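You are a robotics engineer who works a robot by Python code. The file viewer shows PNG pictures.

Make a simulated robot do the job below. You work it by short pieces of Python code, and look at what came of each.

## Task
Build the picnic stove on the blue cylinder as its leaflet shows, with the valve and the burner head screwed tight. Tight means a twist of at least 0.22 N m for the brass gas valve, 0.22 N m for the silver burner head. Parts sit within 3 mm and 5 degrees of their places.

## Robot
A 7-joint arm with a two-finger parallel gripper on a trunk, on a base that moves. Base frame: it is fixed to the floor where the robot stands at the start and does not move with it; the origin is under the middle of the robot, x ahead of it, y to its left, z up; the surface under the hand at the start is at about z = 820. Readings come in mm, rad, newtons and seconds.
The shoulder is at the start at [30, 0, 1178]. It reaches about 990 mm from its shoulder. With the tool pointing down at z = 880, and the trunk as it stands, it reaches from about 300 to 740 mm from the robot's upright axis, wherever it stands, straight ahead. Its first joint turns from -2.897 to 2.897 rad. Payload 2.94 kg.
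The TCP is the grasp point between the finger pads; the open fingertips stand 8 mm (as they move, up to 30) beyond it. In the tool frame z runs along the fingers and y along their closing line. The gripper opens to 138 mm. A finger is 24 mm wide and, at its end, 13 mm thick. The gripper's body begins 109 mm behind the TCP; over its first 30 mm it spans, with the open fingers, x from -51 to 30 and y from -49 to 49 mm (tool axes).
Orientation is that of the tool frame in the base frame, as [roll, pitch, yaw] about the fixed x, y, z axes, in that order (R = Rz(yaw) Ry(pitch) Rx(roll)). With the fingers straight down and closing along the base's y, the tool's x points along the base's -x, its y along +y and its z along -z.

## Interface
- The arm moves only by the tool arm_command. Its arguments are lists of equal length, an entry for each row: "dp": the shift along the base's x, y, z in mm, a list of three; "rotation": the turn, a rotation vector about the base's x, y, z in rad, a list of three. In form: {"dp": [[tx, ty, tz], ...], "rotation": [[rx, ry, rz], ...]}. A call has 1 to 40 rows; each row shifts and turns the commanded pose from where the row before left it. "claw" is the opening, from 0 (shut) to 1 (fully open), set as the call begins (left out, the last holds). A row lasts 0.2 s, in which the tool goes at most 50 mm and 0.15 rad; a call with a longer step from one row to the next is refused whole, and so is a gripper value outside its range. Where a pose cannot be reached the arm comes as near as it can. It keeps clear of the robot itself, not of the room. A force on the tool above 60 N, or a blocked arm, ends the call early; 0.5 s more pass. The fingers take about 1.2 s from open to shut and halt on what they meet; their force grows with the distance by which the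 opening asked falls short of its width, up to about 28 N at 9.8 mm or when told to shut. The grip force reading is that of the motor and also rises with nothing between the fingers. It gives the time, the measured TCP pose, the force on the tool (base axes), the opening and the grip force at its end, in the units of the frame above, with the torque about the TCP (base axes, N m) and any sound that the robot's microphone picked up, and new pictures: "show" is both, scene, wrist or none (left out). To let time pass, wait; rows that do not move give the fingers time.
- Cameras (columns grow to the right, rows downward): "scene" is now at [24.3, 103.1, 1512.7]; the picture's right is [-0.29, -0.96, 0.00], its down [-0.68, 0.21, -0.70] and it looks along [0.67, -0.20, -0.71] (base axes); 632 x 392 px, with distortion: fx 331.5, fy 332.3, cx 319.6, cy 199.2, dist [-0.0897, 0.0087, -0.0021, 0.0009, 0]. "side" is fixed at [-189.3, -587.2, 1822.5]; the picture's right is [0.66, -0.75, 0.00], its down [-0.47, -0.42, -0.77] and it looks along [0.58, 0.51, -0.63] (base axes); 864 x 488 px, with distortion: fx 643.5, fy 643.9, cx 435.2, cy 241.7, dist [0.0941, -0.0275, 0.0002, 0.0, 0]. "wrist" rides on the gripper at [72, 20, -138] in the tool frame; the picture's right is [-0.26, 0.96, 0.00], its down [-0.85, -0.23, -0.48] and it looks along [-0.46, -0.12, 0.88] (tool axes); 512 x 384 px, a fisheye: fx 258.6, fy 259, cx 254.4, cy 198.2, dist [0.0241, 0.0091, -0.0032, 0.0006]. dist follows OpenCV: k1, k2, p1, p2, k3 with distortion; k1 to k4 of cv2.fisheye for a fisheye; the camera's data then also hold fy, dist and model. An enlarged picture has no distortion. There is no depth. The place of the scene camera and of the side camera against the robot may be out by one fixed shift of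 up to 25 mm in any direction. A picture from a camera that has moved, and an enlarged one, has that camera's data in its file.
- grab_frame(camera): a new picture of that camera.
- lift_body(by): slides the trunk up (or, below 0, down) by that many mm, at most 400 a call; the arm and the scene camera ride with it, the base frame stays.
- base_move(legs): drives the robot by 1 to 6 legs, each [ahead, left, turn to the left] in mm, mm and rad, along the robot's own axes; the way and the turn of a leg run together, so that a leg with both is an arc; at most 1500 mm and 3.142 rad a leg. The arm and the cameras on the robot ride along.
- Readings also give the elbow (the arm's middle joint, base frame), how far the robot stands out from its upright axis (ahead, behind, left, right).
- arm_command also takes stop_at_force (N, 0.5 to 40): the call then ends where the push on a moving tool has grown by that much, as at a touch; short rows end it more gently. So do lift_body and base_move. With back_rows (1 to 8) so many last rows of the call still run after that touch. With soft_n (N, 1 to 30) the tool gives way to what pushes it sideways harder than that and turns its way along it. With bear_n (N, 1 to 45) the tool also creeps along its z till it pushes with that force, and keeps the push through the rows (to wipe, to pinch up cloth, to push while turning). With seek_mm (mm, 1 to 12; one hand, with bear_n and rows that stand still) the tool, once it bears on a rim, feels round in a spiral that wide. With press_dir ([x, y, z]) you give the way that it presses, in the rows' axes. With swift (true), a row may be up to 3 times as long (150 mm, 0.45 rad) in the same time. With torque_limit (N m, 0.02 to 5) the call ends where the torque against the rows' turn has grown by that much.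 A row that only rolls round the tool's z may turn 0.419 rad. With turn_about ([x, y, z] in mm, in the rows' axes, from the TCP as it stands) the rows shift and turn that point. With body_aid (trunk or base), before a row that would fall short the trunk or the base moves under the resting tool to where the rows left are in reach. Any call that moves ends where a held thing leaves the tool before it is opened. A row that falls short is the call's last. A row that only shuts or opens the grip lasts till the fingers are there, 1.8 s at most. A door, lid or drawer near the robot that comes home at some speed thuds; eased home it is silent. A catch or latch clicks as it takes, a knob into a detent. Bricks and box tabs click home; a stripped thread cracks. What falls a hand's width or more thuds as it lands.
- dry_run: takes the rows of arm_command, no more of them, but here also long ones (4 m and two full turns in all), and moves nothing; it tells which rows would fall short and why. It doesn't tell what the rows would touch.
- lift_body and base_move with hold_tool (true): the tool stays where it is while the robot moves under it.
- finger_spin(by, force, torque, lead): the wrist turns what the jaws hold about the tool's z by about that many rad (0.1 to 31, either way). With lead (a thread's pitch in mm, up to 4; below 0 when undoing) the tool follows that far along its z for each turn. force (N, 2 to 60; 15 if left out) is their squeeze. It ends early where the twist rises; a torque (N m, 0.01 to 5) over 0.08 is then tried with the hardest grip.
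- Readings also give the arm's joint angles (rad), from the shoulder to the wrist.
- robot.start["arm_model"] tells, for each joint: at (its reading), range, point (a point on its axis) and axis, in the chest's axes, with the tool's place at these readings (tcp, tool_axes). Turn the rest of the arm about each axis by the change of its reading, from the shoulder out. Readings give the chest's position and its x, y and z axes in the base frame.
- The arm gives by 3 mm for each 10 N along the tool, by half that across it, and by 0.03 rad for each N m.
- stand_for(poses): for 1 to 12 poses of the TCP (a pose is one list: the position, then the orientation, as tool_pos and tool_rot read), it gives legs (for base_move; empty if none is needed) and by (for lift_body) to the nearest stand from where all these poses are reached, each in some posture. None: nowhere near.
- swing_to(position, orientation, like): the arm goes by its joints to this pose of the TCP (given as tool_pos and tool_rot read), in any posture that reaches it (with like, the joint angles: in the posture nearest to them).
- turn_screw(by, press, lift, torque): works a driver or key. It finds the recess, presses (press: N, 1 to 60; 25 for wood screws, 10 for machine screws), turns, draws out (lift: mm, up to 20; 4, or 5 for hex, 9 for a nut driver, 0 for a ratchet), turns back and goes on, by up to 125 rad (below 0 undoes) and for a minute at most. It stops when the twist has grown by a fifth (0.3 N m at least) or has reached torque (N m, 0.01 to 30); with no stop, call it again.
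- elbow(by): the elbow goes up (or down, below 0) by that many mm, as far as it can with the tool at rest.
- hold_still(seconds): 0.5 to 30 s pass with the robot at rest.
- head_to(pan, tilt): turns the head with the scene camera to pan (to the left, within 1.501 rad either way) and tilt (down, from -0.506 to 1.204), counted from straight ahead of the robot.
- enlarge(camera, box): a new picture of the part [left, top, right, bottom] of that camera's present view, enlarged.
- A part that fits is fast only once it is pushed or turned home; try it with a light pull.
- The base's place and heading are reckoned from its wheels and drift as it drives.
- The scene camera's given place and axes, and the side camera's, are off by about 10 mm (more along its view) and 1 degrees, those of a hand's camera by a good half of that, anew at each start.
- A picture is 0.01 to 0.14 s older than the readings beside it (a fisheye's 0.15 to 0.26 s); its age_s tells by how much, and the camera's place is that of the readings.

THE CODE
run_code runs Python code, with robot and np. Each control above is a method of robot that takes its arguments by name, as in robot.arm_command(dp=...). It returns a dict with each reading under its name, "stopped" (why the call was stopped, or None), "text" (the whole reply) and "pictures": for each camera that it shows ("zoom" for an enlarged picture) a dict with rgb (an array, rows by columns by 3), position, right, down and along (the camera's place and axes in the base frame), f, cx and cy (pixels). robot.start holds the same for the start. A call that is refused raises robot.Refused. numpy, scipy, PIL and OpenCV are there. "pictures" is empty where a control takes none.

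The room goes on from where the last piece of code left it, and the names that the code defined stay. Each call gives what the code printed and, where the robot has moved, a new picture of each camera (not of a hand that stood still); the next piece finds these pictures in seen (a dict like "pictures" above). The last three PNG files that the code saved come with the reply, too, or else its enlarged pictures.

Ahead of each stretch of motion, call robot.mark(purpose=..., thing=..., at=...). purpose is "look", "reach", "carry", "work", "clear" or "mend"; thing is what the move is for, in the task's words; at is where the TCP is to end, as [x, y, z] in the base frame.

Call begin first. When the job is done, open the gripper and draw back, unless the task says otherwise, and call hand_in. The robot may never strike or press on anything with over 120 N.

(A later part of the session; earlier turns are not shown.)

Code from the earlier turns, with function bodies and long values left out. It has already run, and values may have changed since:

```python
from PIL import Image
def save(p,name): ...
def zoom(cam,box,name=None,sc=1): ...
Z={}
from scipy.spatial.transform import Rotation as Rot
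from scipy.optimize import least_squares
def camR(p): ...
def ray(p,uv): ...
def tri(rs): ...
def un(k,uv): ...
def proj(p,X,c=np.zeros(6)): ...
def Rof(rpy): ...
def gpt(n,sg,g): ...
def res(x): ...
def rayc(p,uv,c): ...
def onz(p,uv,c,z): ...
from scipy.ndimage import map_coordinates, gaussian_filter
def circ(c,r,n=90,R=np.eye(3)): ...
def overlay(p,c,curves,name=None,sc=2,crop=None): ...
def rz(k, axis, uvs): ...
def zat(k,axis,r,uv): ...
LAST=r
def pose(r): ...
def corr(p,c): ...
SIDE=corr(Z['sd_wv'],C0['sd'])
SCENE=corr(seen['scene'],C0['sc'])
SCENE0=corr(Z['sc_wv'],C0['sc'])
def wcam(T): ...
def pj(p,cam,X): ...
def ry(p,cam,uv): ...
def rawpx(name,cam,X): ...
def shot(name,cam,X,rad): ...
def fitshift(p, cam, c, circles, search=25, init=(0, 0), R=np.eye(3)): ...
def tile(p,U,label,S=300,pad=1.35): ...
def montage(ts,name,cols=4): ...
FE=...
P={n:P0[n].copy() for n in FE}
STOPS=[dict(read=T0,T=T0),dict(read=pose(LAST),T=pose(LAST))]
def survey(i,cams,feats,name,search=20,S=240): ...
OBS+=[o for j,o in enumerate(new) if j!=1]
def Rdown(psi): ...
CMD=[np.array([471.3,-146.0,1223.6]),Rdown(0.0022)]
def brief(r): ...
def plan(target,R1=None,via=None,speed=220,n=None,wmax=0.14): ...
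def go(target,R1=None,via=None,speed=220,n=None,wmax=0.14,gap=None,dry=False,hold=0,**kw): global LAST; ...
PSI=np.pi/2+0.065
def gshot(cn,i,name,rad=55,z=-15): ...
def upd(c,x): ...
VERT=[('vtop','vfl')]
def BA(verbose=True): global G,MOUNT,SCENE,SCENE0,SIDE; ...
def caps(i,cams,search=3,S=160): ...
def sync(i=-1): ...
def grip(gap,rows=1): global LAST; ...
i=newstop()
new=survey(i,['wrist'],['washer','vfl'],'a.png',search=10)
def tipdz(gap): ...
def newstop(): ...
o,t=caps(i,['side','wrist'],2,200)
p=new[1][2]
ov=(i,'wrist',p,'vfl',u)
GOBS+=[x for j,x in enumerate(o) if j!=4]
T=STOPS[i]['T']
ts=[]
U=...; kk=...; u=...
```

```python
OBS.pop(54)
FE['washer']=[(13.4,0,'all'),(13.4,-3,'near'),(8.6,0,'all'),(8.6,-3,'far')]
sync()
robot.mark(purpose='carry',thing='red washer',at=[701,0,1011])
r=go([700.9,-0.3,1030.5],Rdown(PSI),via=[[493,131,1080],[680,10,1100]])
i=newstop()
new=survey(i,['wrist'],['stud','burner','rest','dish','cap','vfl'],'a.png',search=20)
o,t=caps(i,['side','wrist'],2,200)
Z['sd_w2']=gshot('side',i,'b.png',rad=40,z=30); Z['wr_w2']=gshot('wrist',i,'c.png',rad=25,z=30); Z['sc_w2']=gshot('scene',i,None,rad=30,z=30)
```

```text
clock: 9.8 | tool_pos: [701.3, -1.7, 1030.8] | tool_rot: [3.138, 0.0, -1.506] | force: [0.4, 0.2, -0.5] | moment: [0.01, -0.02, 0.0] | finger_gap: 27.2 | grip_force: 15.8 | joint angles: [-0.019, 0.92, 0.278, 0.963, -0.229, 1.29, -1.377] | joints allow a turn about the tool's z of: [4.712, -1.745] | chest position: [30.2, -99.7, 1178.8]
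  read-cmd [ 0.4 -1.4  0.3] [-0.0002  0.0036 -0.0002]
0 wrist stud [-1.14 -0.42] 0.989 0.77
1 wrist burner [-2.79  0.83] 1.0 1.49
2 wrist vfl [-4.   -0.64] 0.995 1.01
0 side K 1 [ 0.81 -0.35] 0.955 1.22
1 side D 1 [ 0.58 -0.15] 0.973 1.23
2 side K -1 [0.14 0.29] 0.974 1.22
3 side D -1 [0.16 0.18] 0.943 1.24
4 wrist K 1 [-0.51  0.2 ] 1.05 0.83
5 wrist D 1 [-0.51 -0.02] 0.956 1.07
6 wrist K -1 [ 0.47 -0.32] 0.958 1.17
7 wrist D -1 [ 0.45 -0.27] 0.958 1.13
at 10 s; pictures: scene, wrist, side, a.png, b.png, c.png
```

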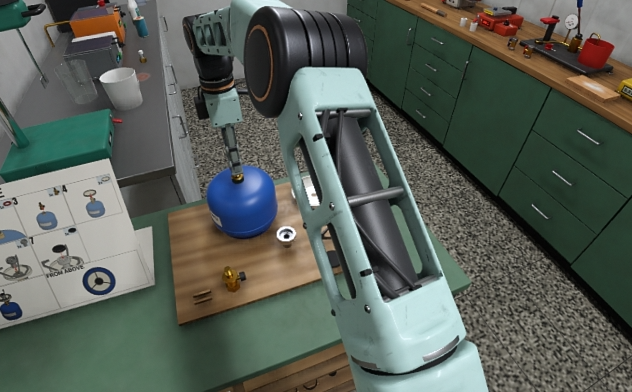

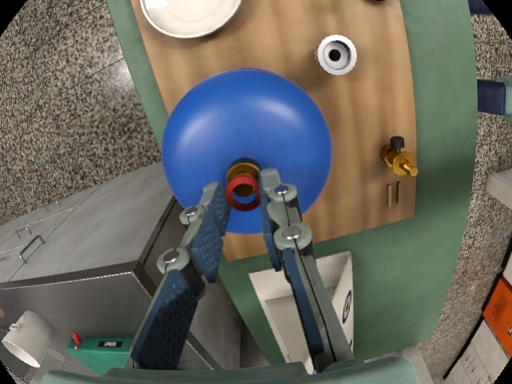

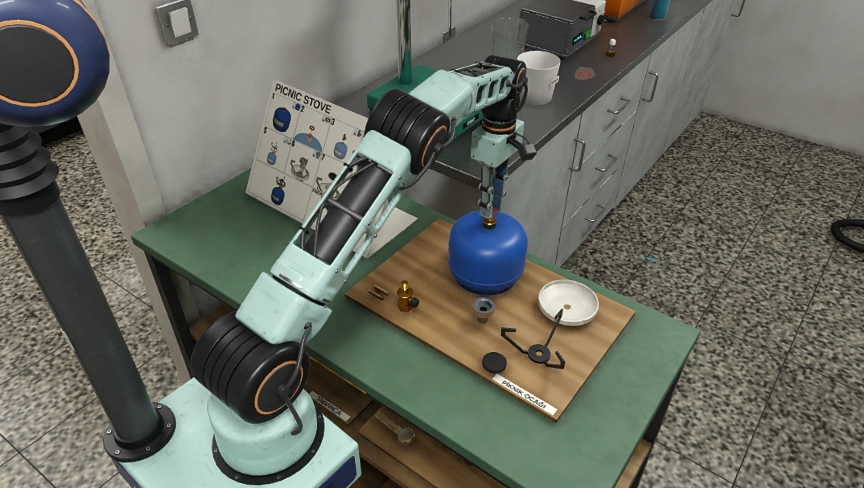

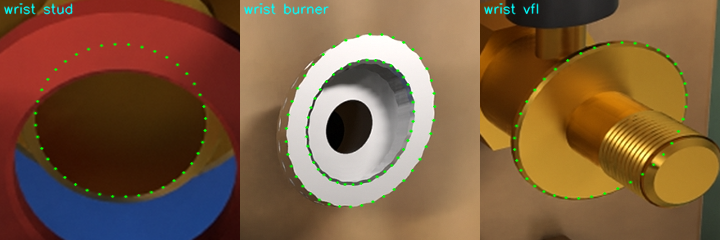

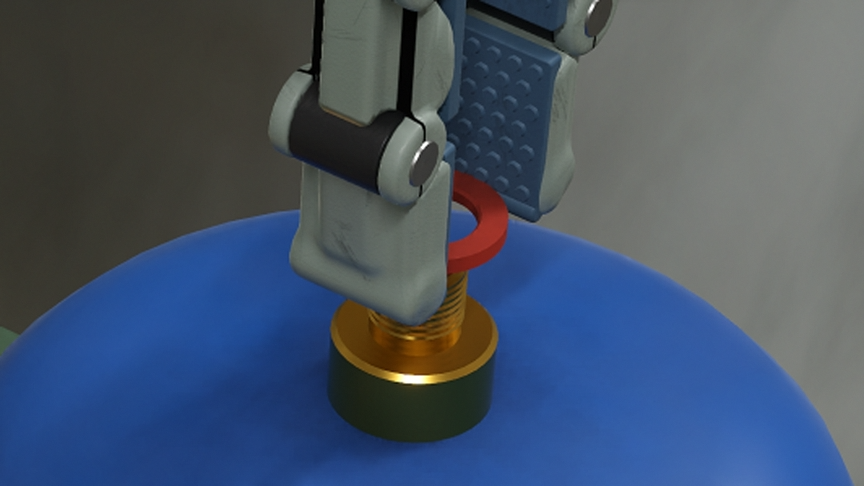

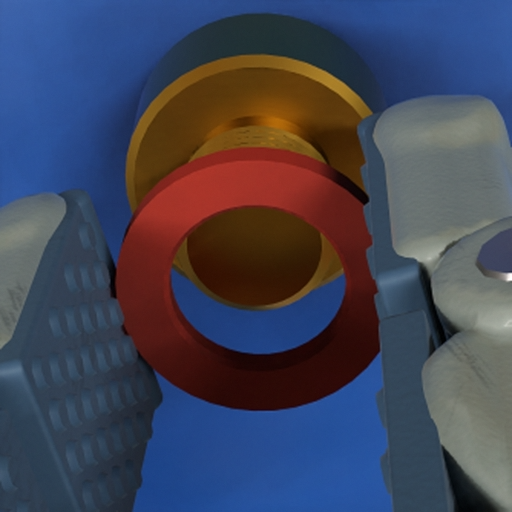

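```python
OBS+=new; GOBS+=[x for j,x in enumerate(o) if j!=4]; BA()
from scipy.optimize import minimize
def model_pts(p,cam,c,circles,R,n=120):
    U=[];N=[]
    for r_,dz,part in circles:
        cc=np.array(c)+R@[0,0,dz]; X=circ(cc,r_,n,R); u=pj(p,cam,X); t=np.roll(u,-1,0)-np.roll(u,1,0); nn=np.c_[t[:,1],-t[:,0]]; nn/=np.linalg.norm(nn,axis=1)[:,None]
        v=(cam[0]-np.round(cc/10)*10)[:2]; v/=np.linalg.norm(v); a=np.linspace(0,2*np.pi,n,endpoint=False); s_=np.cos(a)*v[0]+np.sin(a)*v[1]
        m={'all':s_>-2,'near':s_>-0.05,'far':s_<0.05}[part]; U.append(u[m]);N.append(nn[m])
    return np.vstack(U),np.vstack(N)
def fit3d(views,c0,circles,rng=1.5,tilt=False,S=380,label=''):
    Gs=[]
    for p,cam in views:
        g=gaussian_filter(np.sqrt(p['rgb'].astype(float)+8),(1,1,0)); Gs.append(np.gradient(g,axis=(0,1)))
    def RR(x): return Rot.from_rotvec([x[3]/50,x[4]/50,0]).as_matrix() if len(x)>3 else np.eye(3)
    def sc(x):
        s=0
        for (p,cam),(gy,gx) in zip(views,Gs):
            U,N=model_pts(p,cam,c0+x[:3],circles,RR(x)); co=[U[:,1],U[:,0]]
            e=sum((map_coordinates(gx[...,k],co,order=1)*N[:,0]+map_coordinates(gy[...,k],co,order=1)*N[:,1])**2 for k in range(3)); s+=(e**0.25).mean()
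        return -s
    nd=5 if tilt else 3; rs=np.random.RandomState(0); cand=rs.uniform(-rng,rng,(500,nd)); cand[:,3:]*=0.3; v=np.array([sc(x) for x in cand]); best=None
    for x0 in cand[np.argsort(v)[:5]]:
        o=minimize(sc,x0,method='Nelder-Mead',options=dict(initial_simplex=x0+np.r_[[np.zeros(nd)],np.eye(nd)*0.3],xatol=0.01,fatol=1e-4))
        if best is None or o.fun<best.fun: best=o
    x=best.x; print(label,'centre',(c0+x[:3]).round(2),'tilt',(x[3:]/50).round(3),'score',round(-best.fun/len(views),2))
    return c0+x[:3],RR(x),[tile(p,model_pts(p,cam,c0+x[:3],circles,RR(x))[0],label,S,1.2) for p,cam in views]
T=STOPS[i]['T']; V=[(Z['sd_w2'],SIDE),(Z['wr_w2'],wcam(T))]
cw,Rw_,t1=fit3d(V,T[0]+T[1]@[0,0,24.7],FE['washer'],tilt=True,label='washer')
FE_boss=[(13.5,0,'near'),(14.7,-1.2,'near')]
cb,_,t2=fit3d(V+[(Z['sc_w2'],SCENE)],P['stud']-[0,0,15],FE_boss,label='boss')
montage(t1+t2,'a.png',3); print('in tool',T[1].T@(cw-T[0]),'washer-stud',cw-P['stud'])
```

```text
cost 47.8 367 mount [  77.69   30.47 -134.85] G [ 13.4  83.9 -69.3  13.5  82.8 -29.4  12.2  69.5   7.5]
bad []
1 [ 471.69 -144.69 1223.62] -read [-0.3  0.6 -0.5] [0.0004 0.0011 0.0017] gap 137.9 137.9 tip 7.5
2 [491.39 134.41 914.1 ] -read [ 0.6 -0.3 -0.8] [-0.001  -0.0019  0.0002] gap 40.3 40.5 tip 29.2
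3 [494.02 131.3  866.26] -read [0.2 0.2 0.1] [-0.0013  0.0008  0.0015] gap 40.3 40.5 tip 29.3
4 [ 700.64   -2.04 1031.93] -read [-0.7 -0.3  1.1] [0.0042 0.0067 0.0008] gap 27.2 26.5 tip 29.1
{'washer': [493.5, 131.9, 842.2], 'vtop': [502.9, 62.4, 903.3], 'vfl': [502.9, 62.5, 874.6], 'stud': [701.3, 0.0, 996.3], 'burner': [582.6, -83.2, 873.0], 'rest': [580.8, -223.6, 837.4], 'dish': [727.4, -196.5, 834.8], 'cap': [500.4, -173.9, 845.9], 'bfr': [815.8, -308.1, 830.5], 'tip1': [657.9, -218.7, 897.8], 'tip2': [546.1, -293.0, 897.9], 'tip3': [537.6, -158.8, 897.7]}
washer centre [ 700.39   -1.54 1007.67] tilt [0.033 0.023] score 0.7
boss centre [701.19  -0.06 981.31] tilt [] score 1.12
in tool [-0.4056406  -0.02583427 24.25800688] washer-stud [-0.8698983  -1.56928478 11.39744647]
at 10 s; pictures: a.png
```

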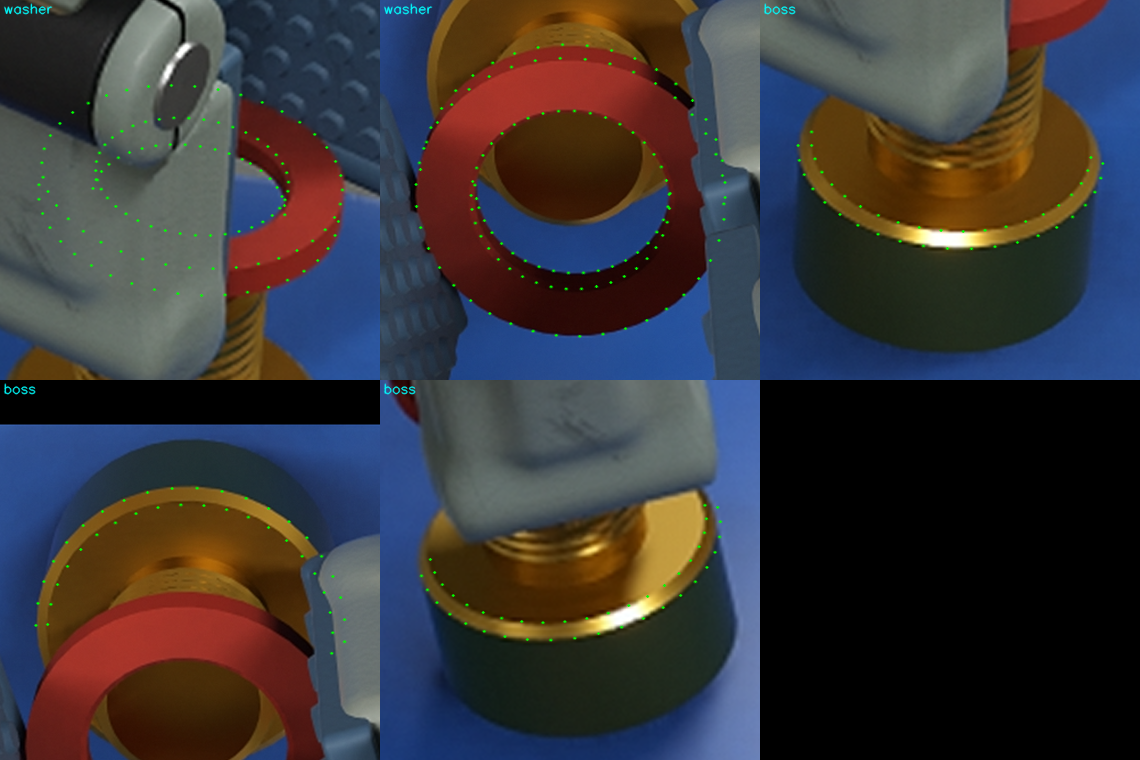

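```python
P['boss']=cb.copy(); FE['boss']=FE_boss; VERT.append(('stud','boss'))
for cn,p,cam in [('side',Z['sd_w2'],SIDE),('wrist',Z['wr_w2'],wcam(T)),('scene',Z['sc_w2'],SCENE)]:
    OBS.append((i,cn,p,'boss',fitshift(p,cam,cb,FE_boss,2)[0]))
sync()
r=go([701.25,-0.45,1025.0],Rdown(PSI),speed=25)
i=newstop()
new=survey(i,['wrist'],['boss','burner','vfl'],'a.png',search=20)
o,t=caps(i,['side','wrist'],2,200)
Z['sd_w3']=gshot('side',i,None,rad=40,z=30); Z['wr_w3']=gshot('wrist',i,None,rad=25,z=30)
OBS+=new; GOBS+=[x for j,x in enumerate(o) if j!=4]; BA(False)
T=STOPS[i]['T']; V=[(Z['sd_w3'],SIDE),(Z['wr_w3'],wcam(T))]
cw,Rw_,t1=fit3d(V,T[0]+T[1]@[0,0,24.3],FE['washer'],tilt=True,label='washer'); montage(t1,'b.png',2)
print('in tool',T[1].T@(cw-T[0]),'washer-stud',cw-P['stud'],P['stud'],P['boss'])
```

```text
clock: 10.6 | tool_pos: [701.9, 0.1, 1024.5] | tool_rot: [-3.139, -0.002, -1.507] | force: [0.2, 0.3, -0.7] | moment: [-0.02, -0.01, 0.02] | finger_gap: 27.2 | grip_force: 16.5 | joint angles: [-0.023, 0.92, 0.274, 0.983, -0.234, 1.26, -1.368] | joints allow a turn about the tool's z of: [4.712, -1.745] | chest position: [30.4, -99.7, 1178.7]
  read-cmd [ 0.6  0.6 -0.5] [-0.0018 -0.0027 -0.0012]
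0 wrist boss [ 0.24 -0.08] 0.981 0.93
1 wrist burner [0.86 0.67] 1.011 1.5
2 wrist vfl [0.55 0.6 ] 1.004 0.99
0 side K 1 [0.22 0.29] 0.969 1.23
1 side D 1 [0.18 0.41] 0.979 1.23
2 side K -1 [-0.42  0.58] 0.951 1.23
3 side D -1 [-0.44  0.72] 0.983 1.23
4 wrist K 1 [-0.53  0.22] 1.049 0.83
5 wrist D 1 [-0.5  -0.01] 0.954 1.1
6 wrist K -1 [ 0.43 -0.3 ] 0.957 1.16
7 wrist D -1 [ 0.43 -0.25] 0.956 1.13
cost 54.7 414 mount [  77.6    30.53 -134.85] G [ 13.4  83.8 -69.3  13.5  82.8 -29.3  12.2  69.5   7.5]
bad [(6, 0, 'scene0', 'vfl', np.float64(3.2))]
2 [491.4  134.38 914.27] -read [ 0.6 -0.3 -0.6] [-0.0006 -0.0017 -0.0003] gap 40.3 40.5 tip 29.3
3 [494.03 131.26 866.45] -read [0.2 0.2 0.2] [-0.0012  0.0009  0.001 ] gap 40.3 40.5 tip 29.4
4 [ 700.53   -2.12 1032.06] -read [-0.8 -0.4  1.3] [0.0052 0.0071 0.0009] gap 27.2 26.5 tip 29.2
5 [ 702.05    0.16 1024.12] -read [ 0.2  0.1 -0.4] [-0.0014 -0.0002  0.0022] gap 27.2 26.5 tip 29.1
washer centre [702.06   0.64 999.69] tilt [ 0.012 -0.003] score 0.72
in tool [-0.56179693  0.02368181 24.43125077] washer-stud [0.9616838  0.76578506 3.33563029] [701.10009526  -0.1280177  996.35196044] [701.1014303   -0.13464588 981.14152842]
at 11 s; pictures: scene, wrist, side, a.png, b.png
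```

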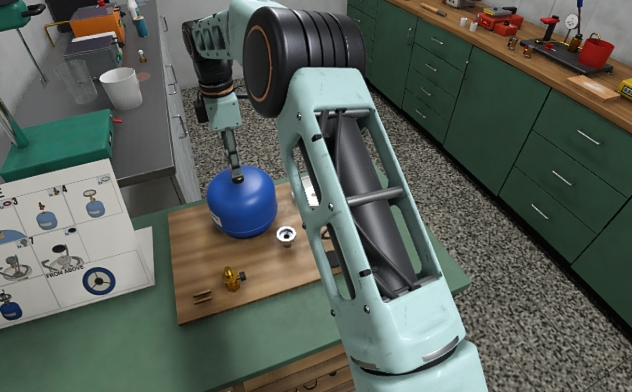

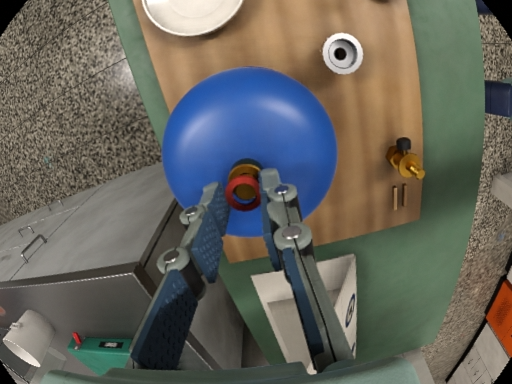

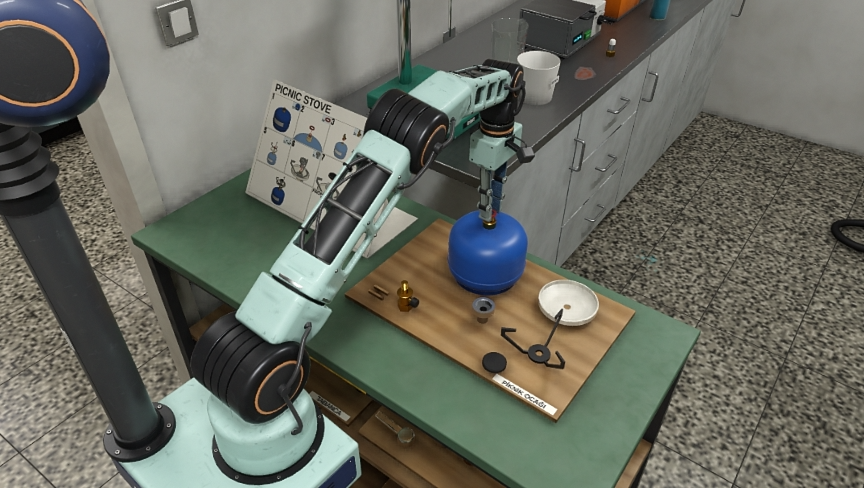

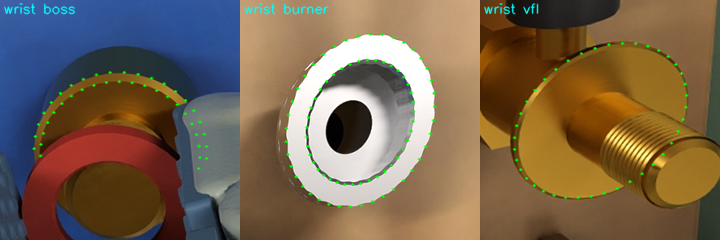

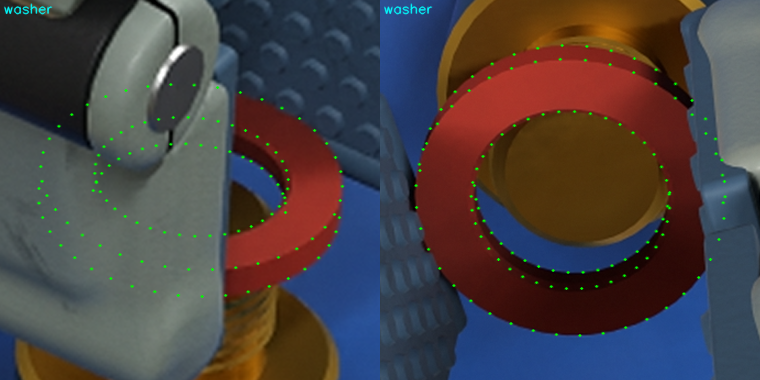

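```python
def rows(dp,ro=None,gap=None,**kw):
    global LAST
    dp=np.array(dp,float); ro=np.zeros_like(dp) if ro is None else np.array(ro,float)
    if gap is not None: kw['claw']=float(np.clip(gap/138,0,1))
    r=robot.arm_command(dp=dp.tolist(),rotation=ro.tolist(),**kw); LAST=r
    if r['stopped'] or 'bear_n' in kw or 'soft_n' in kw: CMD[:]=pose(r)
    else:
        CMD[0]=CMD[0]+dp.sum(0)
        for v in ro: CMD[1]=Rot.from_rotvec(v).as_matrix()@CMD[1]
    if r['stopped']: print('STOPPED',r['stopped'])
    brief(r); return r
sync()
r=rows([[-0.6,-0.5,-0.3],[0,0,-1],[0,0,-1.5],[0,0,-2],[0,0,-2.5],[0,0,-2.5],[0,0,-2],[0,0,-1.2],[0,0,-0.8]],stop_at_force=4)
i=newstop()
Z['sd_w4']=gshot('side',i,'a.png',rad=40,z=30); Z['wr_w4']=gshot('wrist',i,'b.png',rad=25,z=30)
```

```text
clock: 12.7 | tool_pos: [700.3, -1.5, 1011.3] | tool_rot: [-3.134, -0.009, -1.507] | force: [-1.3, -1.5, 0.9] | moment: [-0.02, 0.03, 0.0] | finger_gap: 27.2 | grip_force: 16.1 | joint angles: [-0.023, 0.925, 0.271, 1.011, -0.239, 1.225, -1.363] | joints allow a turn about the tool's z of: [4.887, -1.745] | chest position: [30.2, -99.9, 1178.7]
at 13 s; pictures: scene, wrist, side, a.png, b.png
```

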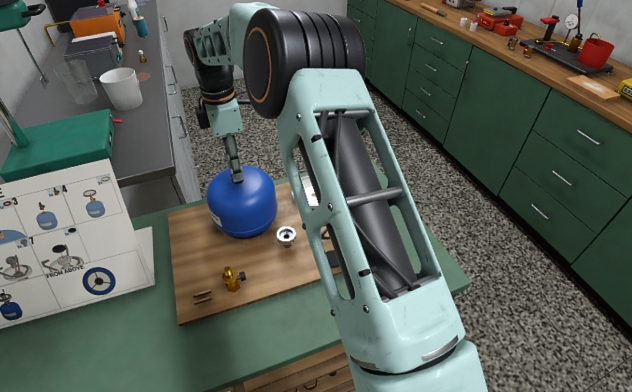

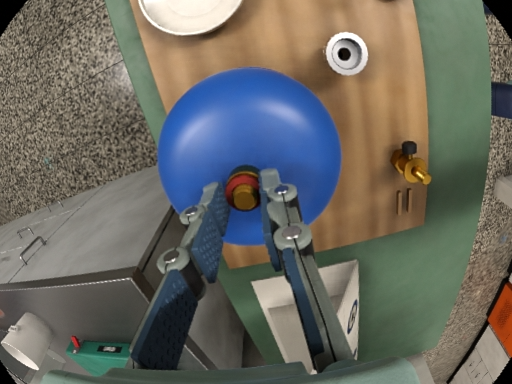

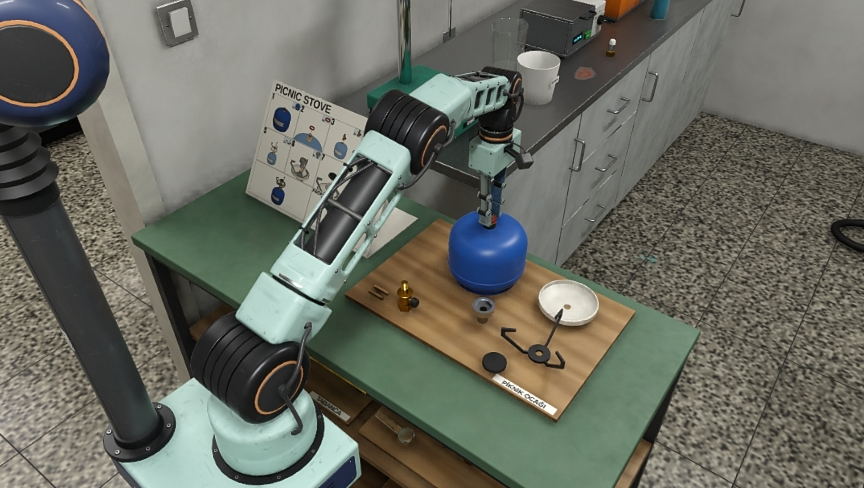

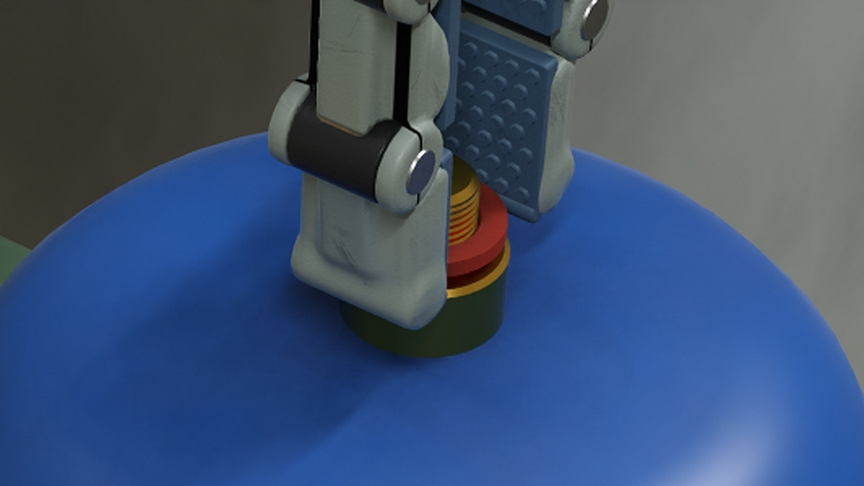

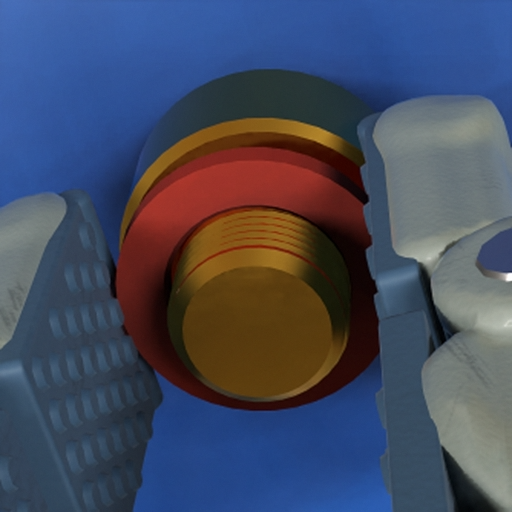

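```python
robot.mark(purpose='clear',thing='red washer',at=[701,0,1045])
r=grip(38)
robot.mark(purpose='reach',thing='brass gas valve',at=[503,62,906])
CMD[:]=[np.array([700.9,-0.9,1011.2]),Rot.from_rotvec([-0.003,-0.003,0]).as_matrix()@Rdown(PSI)]
r=go([502.9,62.4,940],Rdown(PSI),via=[[701,-1,1110],[503,62,1090]])
i=newstop()
FE['vtop']=[(5.7,0,'all'),(7.2,-1.4,'all')]
new=survey(i,['wrist'],['vtop','vfl','burner'],'a.png',search=15)
o,t=caps(i,['side','wrist'],2,200)
p=shot('side',SIDE,P['boss'],30); save(p,'b.png'); Z['sd_w5']=p; Z['sc_w5']=shot('scene',SCENE,P['boss'],30)
```

```text
clock: 13.3 | tool_pos: [700.9, -0.4, 1009.5] | tool_rot: [-3.134, -0.009, -1.507] | force: [0.2, 0.0, 0.8] | mean force: [-0.3, -0.94, 0.18] | moment: [0.0, 0.03, 0.01] | finger_gap: 37.9 | grip_force: 0.0 | joint angles: [-0.026, 0.929, 0.271, 1.009, -0.239, 1.225, -1.361] | joints allow a turn about the tool's z of: [4.887, -1.745] | chest position: [30.3, -99.8, 1178.7]
clock: 15.5 | tool_pos: [503.8, 63.6, 938.3] | tool_rot: [-3.136, -0.007, -1.508] | force: [-0.6, 0.5, -0.5] | moment: [-0.04, -0.02, -0.02] | finger_gap: 37.9 | grip_force: 0.1 | joint angles: [-0.127, 0.593, 0.283, 1.885, -0.26, 0.695, -1.066] | joints allow a turn about the tool's z of: [5.061, -2.618] | chest position: [30.4, -99.6, 1178.8]
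  read-cmd [ 0.9  1.2 -1.7] [-0.0066 -0.006  -0.0022]
0 wrist vtop [ 1.27 -1.54] 1.003 1.01
1 wrist vfl [ 1.25 -1.11] 0.993 0.89
2 wrist burner [4.67 2.28] 0.975 1.55
0 side K 1 [ 0.26 -0.26] 0.962 1.16
1 side D 1 [ 0.22 -0.22] 0.958 1.19
2 side K -1 [ 0.54 -0.41] 0.953 1.22
3 side D -1 [ 0.46 -0.31] 0.969 1.18
4 wrist K 1 [0.19 0.05] 1.047 0.91
5 wrist D 1 [ 0.18 -0.22] 0.957 1.1
6 wrist K -1 [-0.21 -0.2 ] 0.956 1.13
7 wrist D -1 [-0.2  -0.15] 0.954 1.12
at 16 s; pictures: scene, wrist, side, a.png, b.png
```

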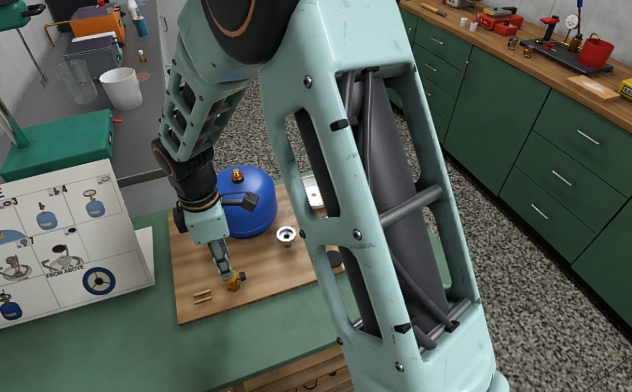

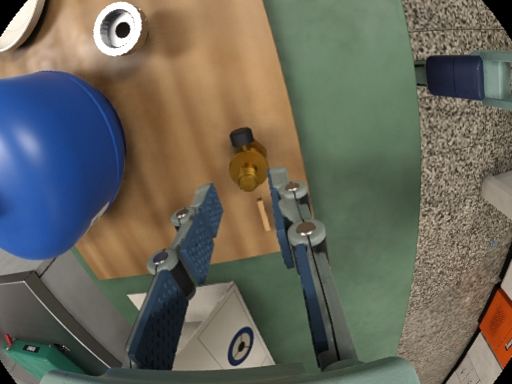

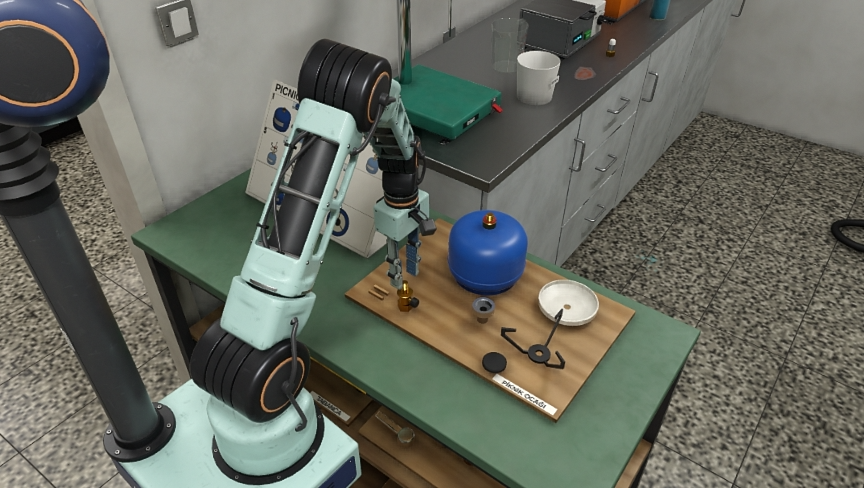

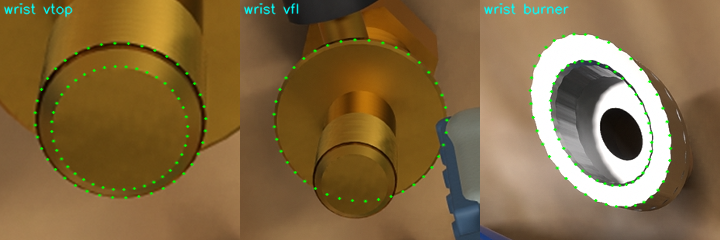

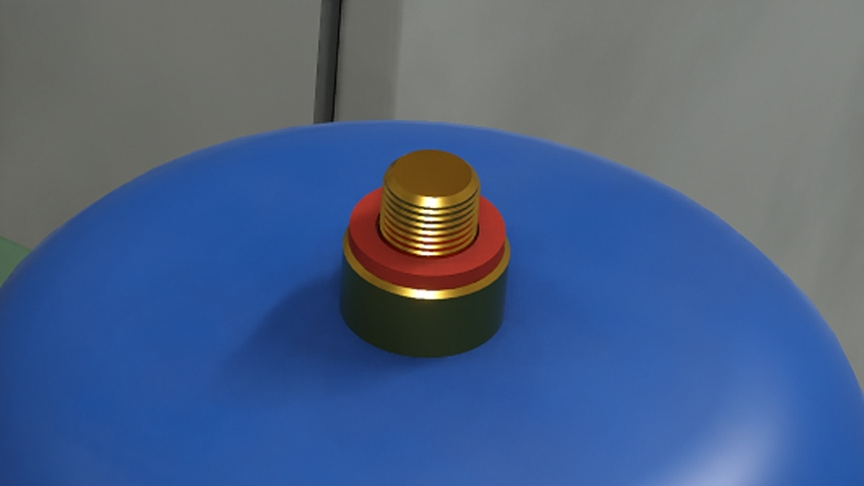

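```python
OBS+=new; GOBS+=[x for j,x in enumerate(o) if j!=4]; BA()
T=STOPS[i]['T']; print('tilt',Rot.from_matrix(T[1]@Rdown(PSI).T).as_rotvec())
cs,_,t2=fit3d([(Z['sd_w5'],SIDE),(Z['sc_w5'],SCENE)],P['stud'],FE['stud'],label='stud')
sync()
r=go([P['vfl'][0],P['vfl'][1],P['vfl'][2]+29.3+2.8],Rdown(PSI),via=[[P['vfl'][0],P['vfl'][1],925]],speed=60,gap=26)
i=newstop()
new=survey(i,['wrist'],['vtop','vfl','burner'],'a.png',search=15)
o,t=caps(i,['side','wrist'],2,200)
```

```text
cost 118.7 466 mount [  77.36   30.75 -135.02] G [ 13.3  83.9 -69.4  13.4  82.9 -29.3  12.2  69.5   7.5]
bad [(6, 0, 'scene0', 'vfl', np.float64(3.3)), (7, 0, 'side', 'vfl', np.float64(3.1)), (64, 7, 'wrist', 'vtop', np.float64(7.8)), (65, 7, 'wrist', 'vfl', np.float64(5.9)), (66, 7, 'wrist', 'burner', np.float64(5.4)), (124, 7, 'side', 'K', np.float64(4.2)), (125, 7, 'side', 'D', np.float64(6.0))]
4 [ 700.58   -2.11 1031.64] -read [-0.7 -0.4  0.8] [0.0068 0.0082 0.0012] gap 27.2 26.5 tip 29.3
5 [ 702.08    0.14 1023.75] -read [ 0.2  0.  -0.7] [0.0002 0.0007 0.0024] gap 27.2 26.4 tip 29.2
6 [ 700.3   -1.5 1011.3] -read [0. 0. 0.] [0. 0. 0.] gap 27.2 27.2 tip 28.7
7 [504.05  63.15 939.85] -read [ 0.2 -0.4  1.6] [-0.0032 -0.0104 -0.0013] gap 37.9 38.3 tip 29.9
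{'washer': [493.2, 132.0, 841.9], 'vtop': [502.6, 62.5, 903.0], 'vfl': [502.7, 62.6, 874.1], 'stud': [701.2, -0.0, 995.6], 'burner': [582.2, -83.1, 872.3], 'rest': [580.2, -223.7, 837.0], 'dish': [726.9, -196.7, 834.1], 'cap': [499.8, -173.9, 845.6], 'bfr': [815.2, -308.6, 829.7], 'tip1': [657.4, -218.8, 897.4], 'tip2': [545.6, -293.1, 897.5], 'tip3': [537.2, -158.7, 897.3], 'boss': [701.2, -0.0, 980.4]}
tilt [-0.00977402 -0.01642156 -0.0034932 ]
stud centre [701.23   0.15 995.49] tilt [] score 1.2
clock: 16.7 | tool_pos: [501.9, 63.2, 904.6] | tool_rot: [3.134, 0.007, -1.507] | force: [0.1, 0.1, 1.8] | moment: [-0.01, -0.06, -0.04] | finger_gap: 26.3 | grip_force: 0.1 | joint angles: [-0.124, 0.661, 0.274, 1.892, -0.271, 0.63, -1.068] | joints allow a turn about the tool's z of: [5.236, -2.618] | chest position: [30.0, -99.8, 1178.8]
  read-cmd [-0.8  0.6 -1.6] [ 0.0065  0.008  -0.0012]
0 wrist vtop [-0.42  0.06] 1.017 1.1
1 wrist vfl [-0.52  0.4 ] 1.007 0.65
2 wrist burner [-0.08  1.09] 1.003 1.52
0 side K 1 [0.68 0.17] 0.956 1.17
1 side D 1 [0.54 0.2 ] 0.957 1.17
2 side K -1 [0.55 0.57] 0.955 1.15
3 side D -1 [0.4  0.65] 0.96 1.16
4 wrist K 1 [0.03 0.05] 1.05 0.9
5 wrist D 1 [-0.08 -0.21] 0.957 1.08
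6 wrist K -1 [ 0.15 -0.31] 0.959 1.08
7 wrist D -1 [ 0.07 -0.28] 0.958 1.08
at 17 s; pictures: scene, wrist, side, a.png
```

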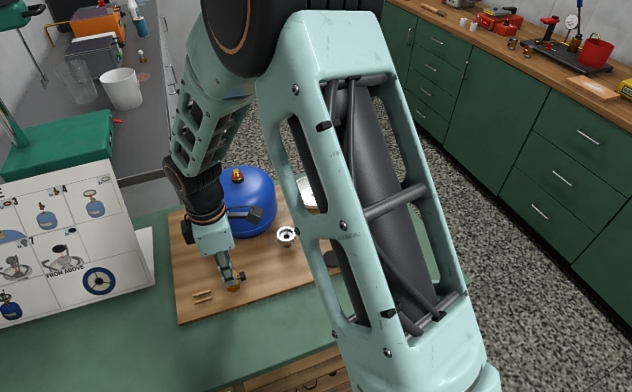

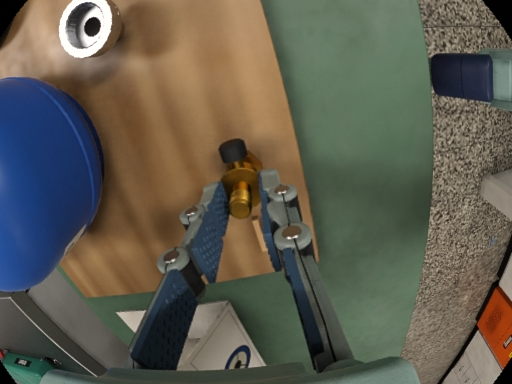

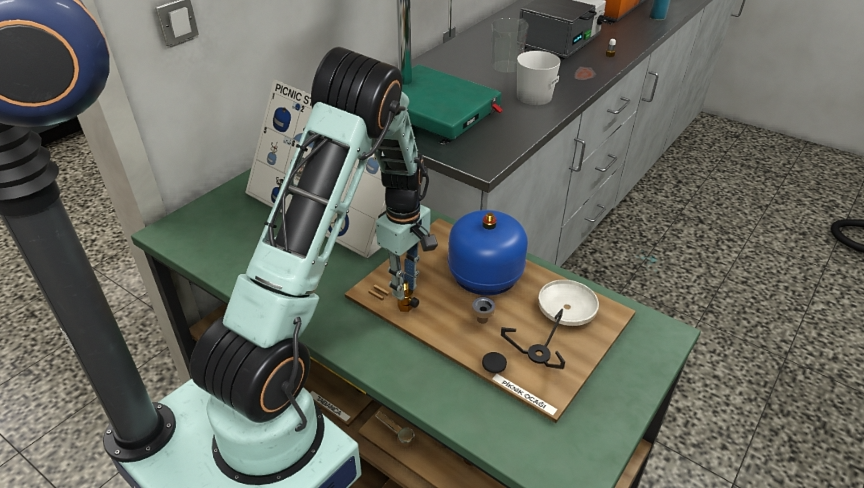

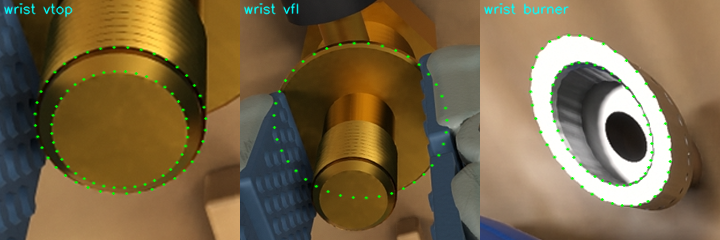

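```python
OBS=[x for x in OBS if not(x[0]==7 and x[1]=='wrist')]
new=survey(i,['wrist'],['vtop','burner'],'a.png',search=15)
print([x[2]['age_s'] for x in new])
OBS+=new; GOBS+=[x for j,x in enumerate(o) if j!=4]; BA()
T=STOPS[i]['T']; print('tilt',Rot.from_matrix(T[1]@Rdown(PSI).T).as_rotvec())
for n in ['vtop','vfl']: print(n,'in tool',T[1].T@(P[n]-T[0]))
gshot('side',i,'b.png',rad=50,z=35);
```

```text
0 wrist vtop [-0.42  0.06] 1.017 1.07
1 wrist burner [-0.05  1.06] 1.004 1.42
[0.232, 0.232]
cost 61.9 494 mount [  77.73   30.59 -134.92] G [ 13.5  83.9 -69.4  13.5  82.8 -29.4  12.2  69.6   7.5]
bad [(6, 0, 'scene0', 'vfl', np.float64(3.2))]
5 [ 702.11    0.24 1023.99] -read [ 0.2  0.1 -0.5] [-0.0016 -0.0012  0.0021] gap 27.2 26.4 tip 29.1
6 [ 700.3   -1.5 1011.3] -read [0. 0. 0.] [0. 0. 0.] gap 27.2 27.2 tip 28.7
7 [504.09  63.64 938.52] -read [0.3 0.  0.2] [-0.0003  0.001   0.0001] gap 37.9 38.3 tip 29.3
8 [501.73  62.4  905.38] -read [-0.2 -0.8  0.8] [ 0.0004  0.0018 -0.0001] gap 26.3 26.1 tip 29.0
{'washer': [493.6, 132.1, 842.0], 'vtop': [503.0, 62.6, 902.9], 'vfl': [503.0, 62.7, 874.4], 'stud': [701.2, -0.0, 996.2], 'burner': [582.5, -83.1, 872.7], 'rest': [580.7, -223.6, 837.0], 'dish': [727.3, -196.6, 834.6], 'cap': [500.3, -173.8, 845.4], 'bfr': [815.6, -308.4, 830.3], 'tip1': [657.8, -218.8, 897.5], 'tip2': [545.8, -293.0, 897.5], 'tip3': [537.4, -158.7, 897.4], 'boss': [701.2, -0.1, 981.0]}
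tilt [ 0.00694398  0.00982512 -0.00123674]
vtop in tool [-0.07842079 -1.30580402  2.48924857]
vfl in tool [ 0.05500307 -1.54029093 31.01461038]
at 17 s; pictures: a.png, b.png
```

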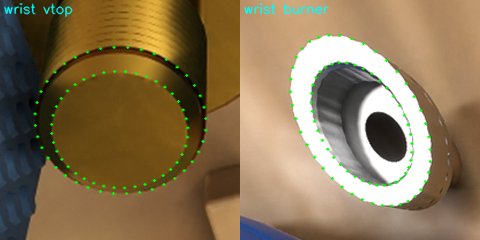

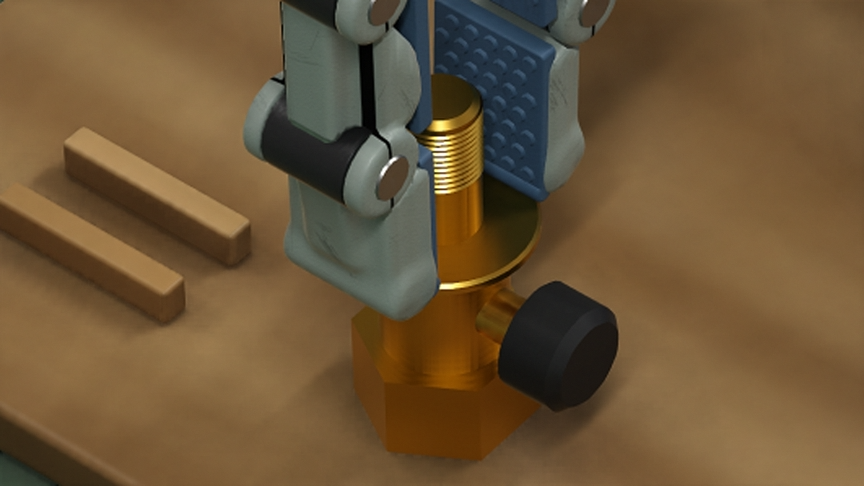

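```python
sync()
r=rows([[1.1,0.1,0]],[[-0.006,-0.008,0]])
r=grip(0)
i=newstop()
Z['wr_v1']=gshot('wrist',i,'a.png',rad=35,z=35)
robot.mark(purpose='carry',thing='brass gas valve',at=[701,0,1068])
r=go([701.2,0.3,1077],Rdown(PSI),via=[[503,62,1130],[670,8,1135]],hold=1)
i=newstop()
o,t=caps(i,['side','wrist'],2,200)
new=survey(i,['wrist'],['burner','dish','cap'],'a.png',search=25)
Z['sd_v2']=gshot('side',i,'b.png',rad=65,z=50); Z['wr_v2']=gshot('wrist',i,'c.png',rad=35,z=35); Z['sc_v2']=gshot('scene',i,'d.png',rad=55,z=55)
```

```text
clock: 17.4 | tool_pos: [502.8, 61.4, 905.1] | tool_rot: [3.136, -0.002, -1.508] | force: [-0.5, -0.9, 2.9] | moment: [0.03, 0.03, 0.02] | finger_gap: 26.0 | grip_force: 0.1 | joint angles: [-0.136, 0.665, 0.265, 1.885, -0.279, 0.635, -1.056] | joints allow a turn about the tool's z of: [5.061, -2.618] | chest position: [30.0, -100.0, 1178.8]
clock: 18.1 | tool_pos: [502.4, 62.5, 904.9] | tool_rot: [3.136, -0.004, -1.508] | force: [-0.6, 0.1, 0.3] | mean force: [-0.11, -0.23, 1.53] | moment: [-0.01, 0.02, -0.04] | finger_gap: 14.2 | grip_force: 27.8 | joint angles: [-0.136, 0.665, 0.265, 1.887, -0.279, 0.634, -1.056] | joints allow a turn about the tool's z of: [5.061, -2.618] | chest position: [30.3, -99.7, 1178.7]
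clock: 20.6 | tool_pos: [705.9, 0.2, 1077.8] | tool_rot: [3.136, -0.004, -1.508] | force: [0.3, 0.0, -2.1] | moment: [0.03, -0.03, -0.03] | finger_gap: 14.2 | grip_force: 28.0 | joint angles: [-0.04, 0.909, 0.269, 0.848, -0.216, 1.412, -1.389] | joints allow a turn about the tool's z of: [4.712, -1.745] | chest position: [30.4, -99.7, 1178.6]
  read-cmd [ 4.7 -0.1  0.8] [-0.0043  0.0053 -0.0022]
0 side K 1 [-0.77  0.83] 0.96 1.22
1 side D 1 [-0.86  0.88] 0.969 1.25
2 side K -1 [-1.61  1.42] 0.976 1.25
3 side D -1 [-1.62  1.37] 0.99 1.24
4 wrist K 1 [-0.51  0.28] 1.053 0.83
5 wrist D 1 [-0.55  0.01] 0.957 0.95
6 wrist K -1 [ 0.56 -0.29] 0.959 1.2
7 wrist D -1 [ 0.55 -0.27] 0.96 1.14
0 wrist burner [-0.38 -1.55] 1.021 1.47
at 21 s; pictures: scene, wrist, side, b.png, c.png, d.png
```

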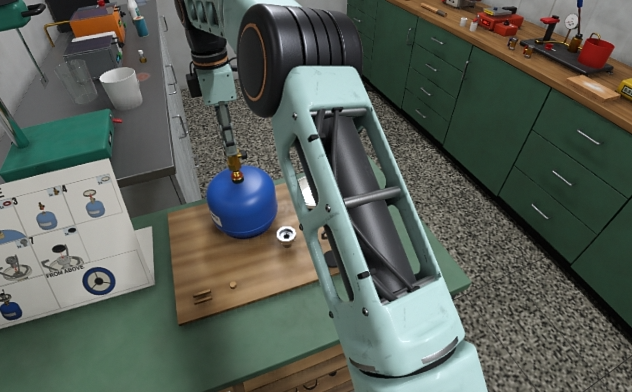

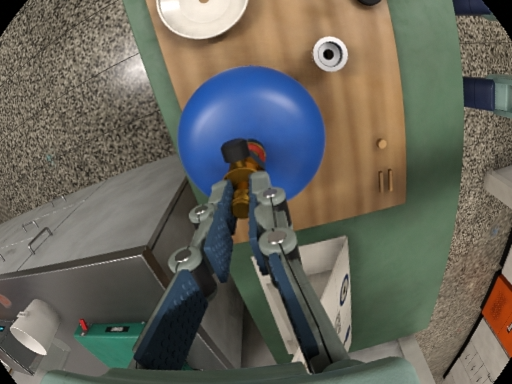

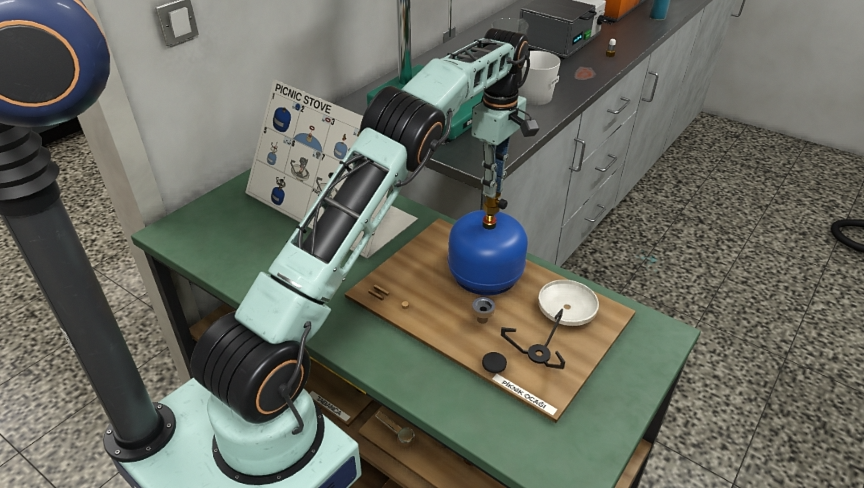

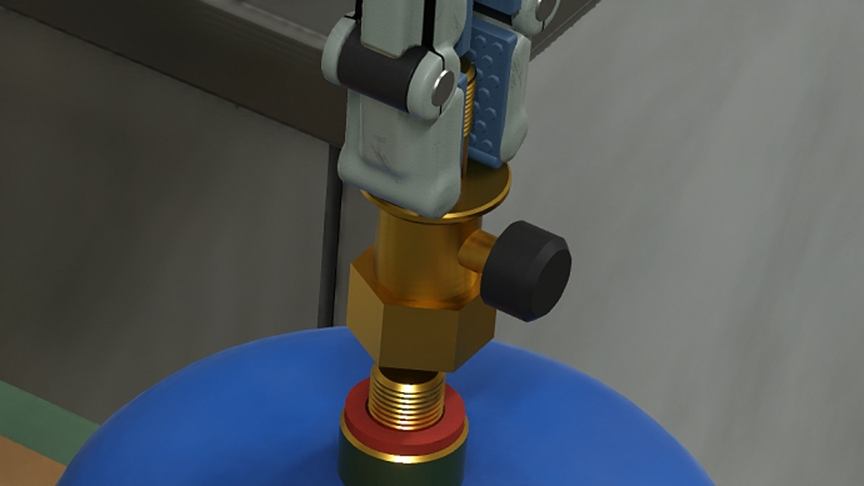

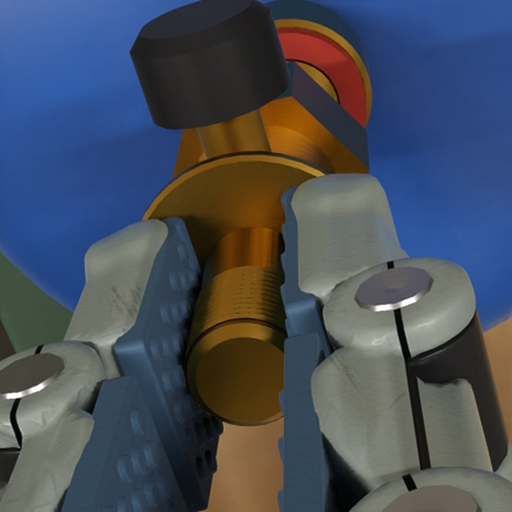

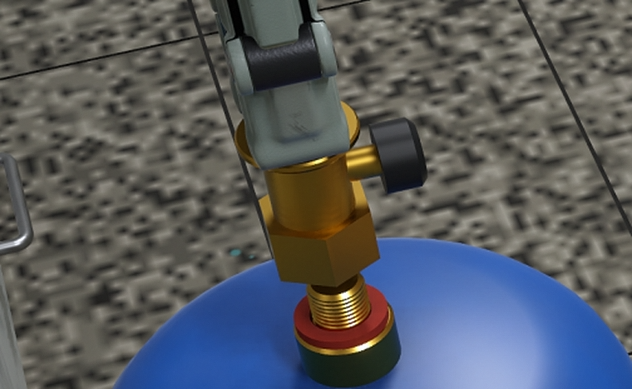

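```python
OBS+=new; GOBS+=[x for j,x in enumerate(o) if j!=4]
STOPS[i]['T']=STOPS[i]['T']; BA(False)
T=STOPS[i]['T']; print('tool tilt',Rot.from_matrix(T[1]@Rdown(PSI).T).as_rotvec())
def hexpt(x,k,top):
    R=Rot.from_rotvec([x[3],x[4],0]).as_matrix(); a=x[5]+k*np.pi/3
    return x[:3]+R@np.array([x[6]*np.cos(a),x[6]*np.sin(a),x[7]*top])
hx=[('sd_v2',3,0,(381,368)),('sd_v2',4,0,(455,372)),('sd_v2',2,0,(347,325)),('sd_v2',5,0,(495,337)),('sd_v2',3,1,(384,304)),('sd_v2',4,1,(459,309)),('sd_v2',2,1,(350,262)),
('sc_v2',3,0,(279,281)),('sc_v2',4,0,(340,286)),('sc_v2',5,0,(381,256)),('sc_v2',3,1,(271,233)),('sc_v2',4,1,(334,238)),('sc_v2',5,1,(376,211))]
for off in (0,-1):
    f=lambda x:np.concatenate([pj(Z[k],SIDE if k[:2]=='sd' else SCENE,hexpt(x,j+(off if k[:2]=='sc' else 0),tp))[0]-uv for k,j,tp,uv in hx])
    s=least_squares(f,[705,0,1003,0,0,0.065,16.5,17]); print(off,round(s.cost,1),s.x.round(3))
    if s.cost<30: HX=s.x
print('base in tool',T[1].T@(HX[:3]-T[0]),'base-stud',HX[:3]-P['stud'])
V=[(Z['sd_v2'],SIDE),(Z['wr_v2'],wcam(T)),(Z['sc_v2'],SCENE)]
cf,_,t1=fit3d(V,T[0]+T[1]@[0,0,30.7],FE['vfl'],label='flange',S=300); print('flange in tool',T[1].T@(cf-T[0]))
cb,_,t2=fit3d(V,P['boss'],FE_boss,label='boss',S=300)
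montage(t1+t2,'a.png',3)
```

```text
cost 65.0 542 mount [  77.79   30.64 -134.92] G [ 13.5  83.9 -69.4  13.5  82.9 -29.4  12.2  69.6   7.5]
bad [(6, 0, 'scene0', 'vfl', np.float64(3.2))]
7 [504.2   63.59 938.58] -read [ 0.4 -0.   0.3] [-0.0004  0.0009 -0.    ] gap 37.9 38.3 tip 29.3
8 [501.81  62.3  905.48] -read [-0.1 -0.9  0.9] [ 0.0002  0.0016 -0.0002] gap 26.3 26.1 tip 29.1
9 [502.4  62.5 904.9] -read [0. 0. 0.] [0. 0. 0.] gap 14.2 14.2 tip 27.7
10 [ 705.37    1.   1076.89] -read [-0.5  0.8 -0.9] [0.0018 0.0002 0.0003] gap 14.2 13.0 tip 28.0
tool tilt [-0.00254927  0.00552201 -0.0018632 ]
0 2126.4 [719.578   7.38  988.926  -0.071   0.299  -0.241  18.47   13.551]
-1 31.4 [ 704.875   -0.005 1004.541    0.022   -0.031    0.082   16.626   17.841]
Traceback (most recent call last):
  File "code29", line 14, in <module>
    print('base in tool',T[1].T@(HX[:3]-T[0]),'base-stud',HX[:3]-P['stud'])
                                 ^^
NameError: name 'HX' is not defined
at 21 s; pictures: none, as the robot has not moved
```

```python
V=[(Z['sd_v2'],SIDE),(Z['wr_v2'],wcam(T)),(Z['sc_v2'],SCENE)]
cf,_,t1=fit3d(V,T[0]+T[1]@[0,0,30.7],FE['vfl'],label='flange',S=300); print('flange in tool',T[1].T@(cf-T[0]))
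cb,_,t2=fit3d(V,P['boss'],FE_boss,label='boss',S=300)
montage(t1+t2,'a.png',3)
Z['sd_v3']=shot('side',SIDE,[703,0,1005],28); Z['sc_v3']=shot('scene',SCENE,[703,0,1005],28)
save(Z['sd_v3'],'b.png'); Image.fromarray(Z['sc_v3']['rgb']).resize((1264,778),Image.LANCZOS).save('c.png')
```

```text
flange centre [ 705.3     0.09 1047.56] tilt [] score 0.71
flange in tool [ 0.83454699 -0.04156593 29.33960593]
boss centre [701.58   0.02 981.39] tilt [] score 1.15
at 21 s; pictures: a.png, b.png, c.png
```

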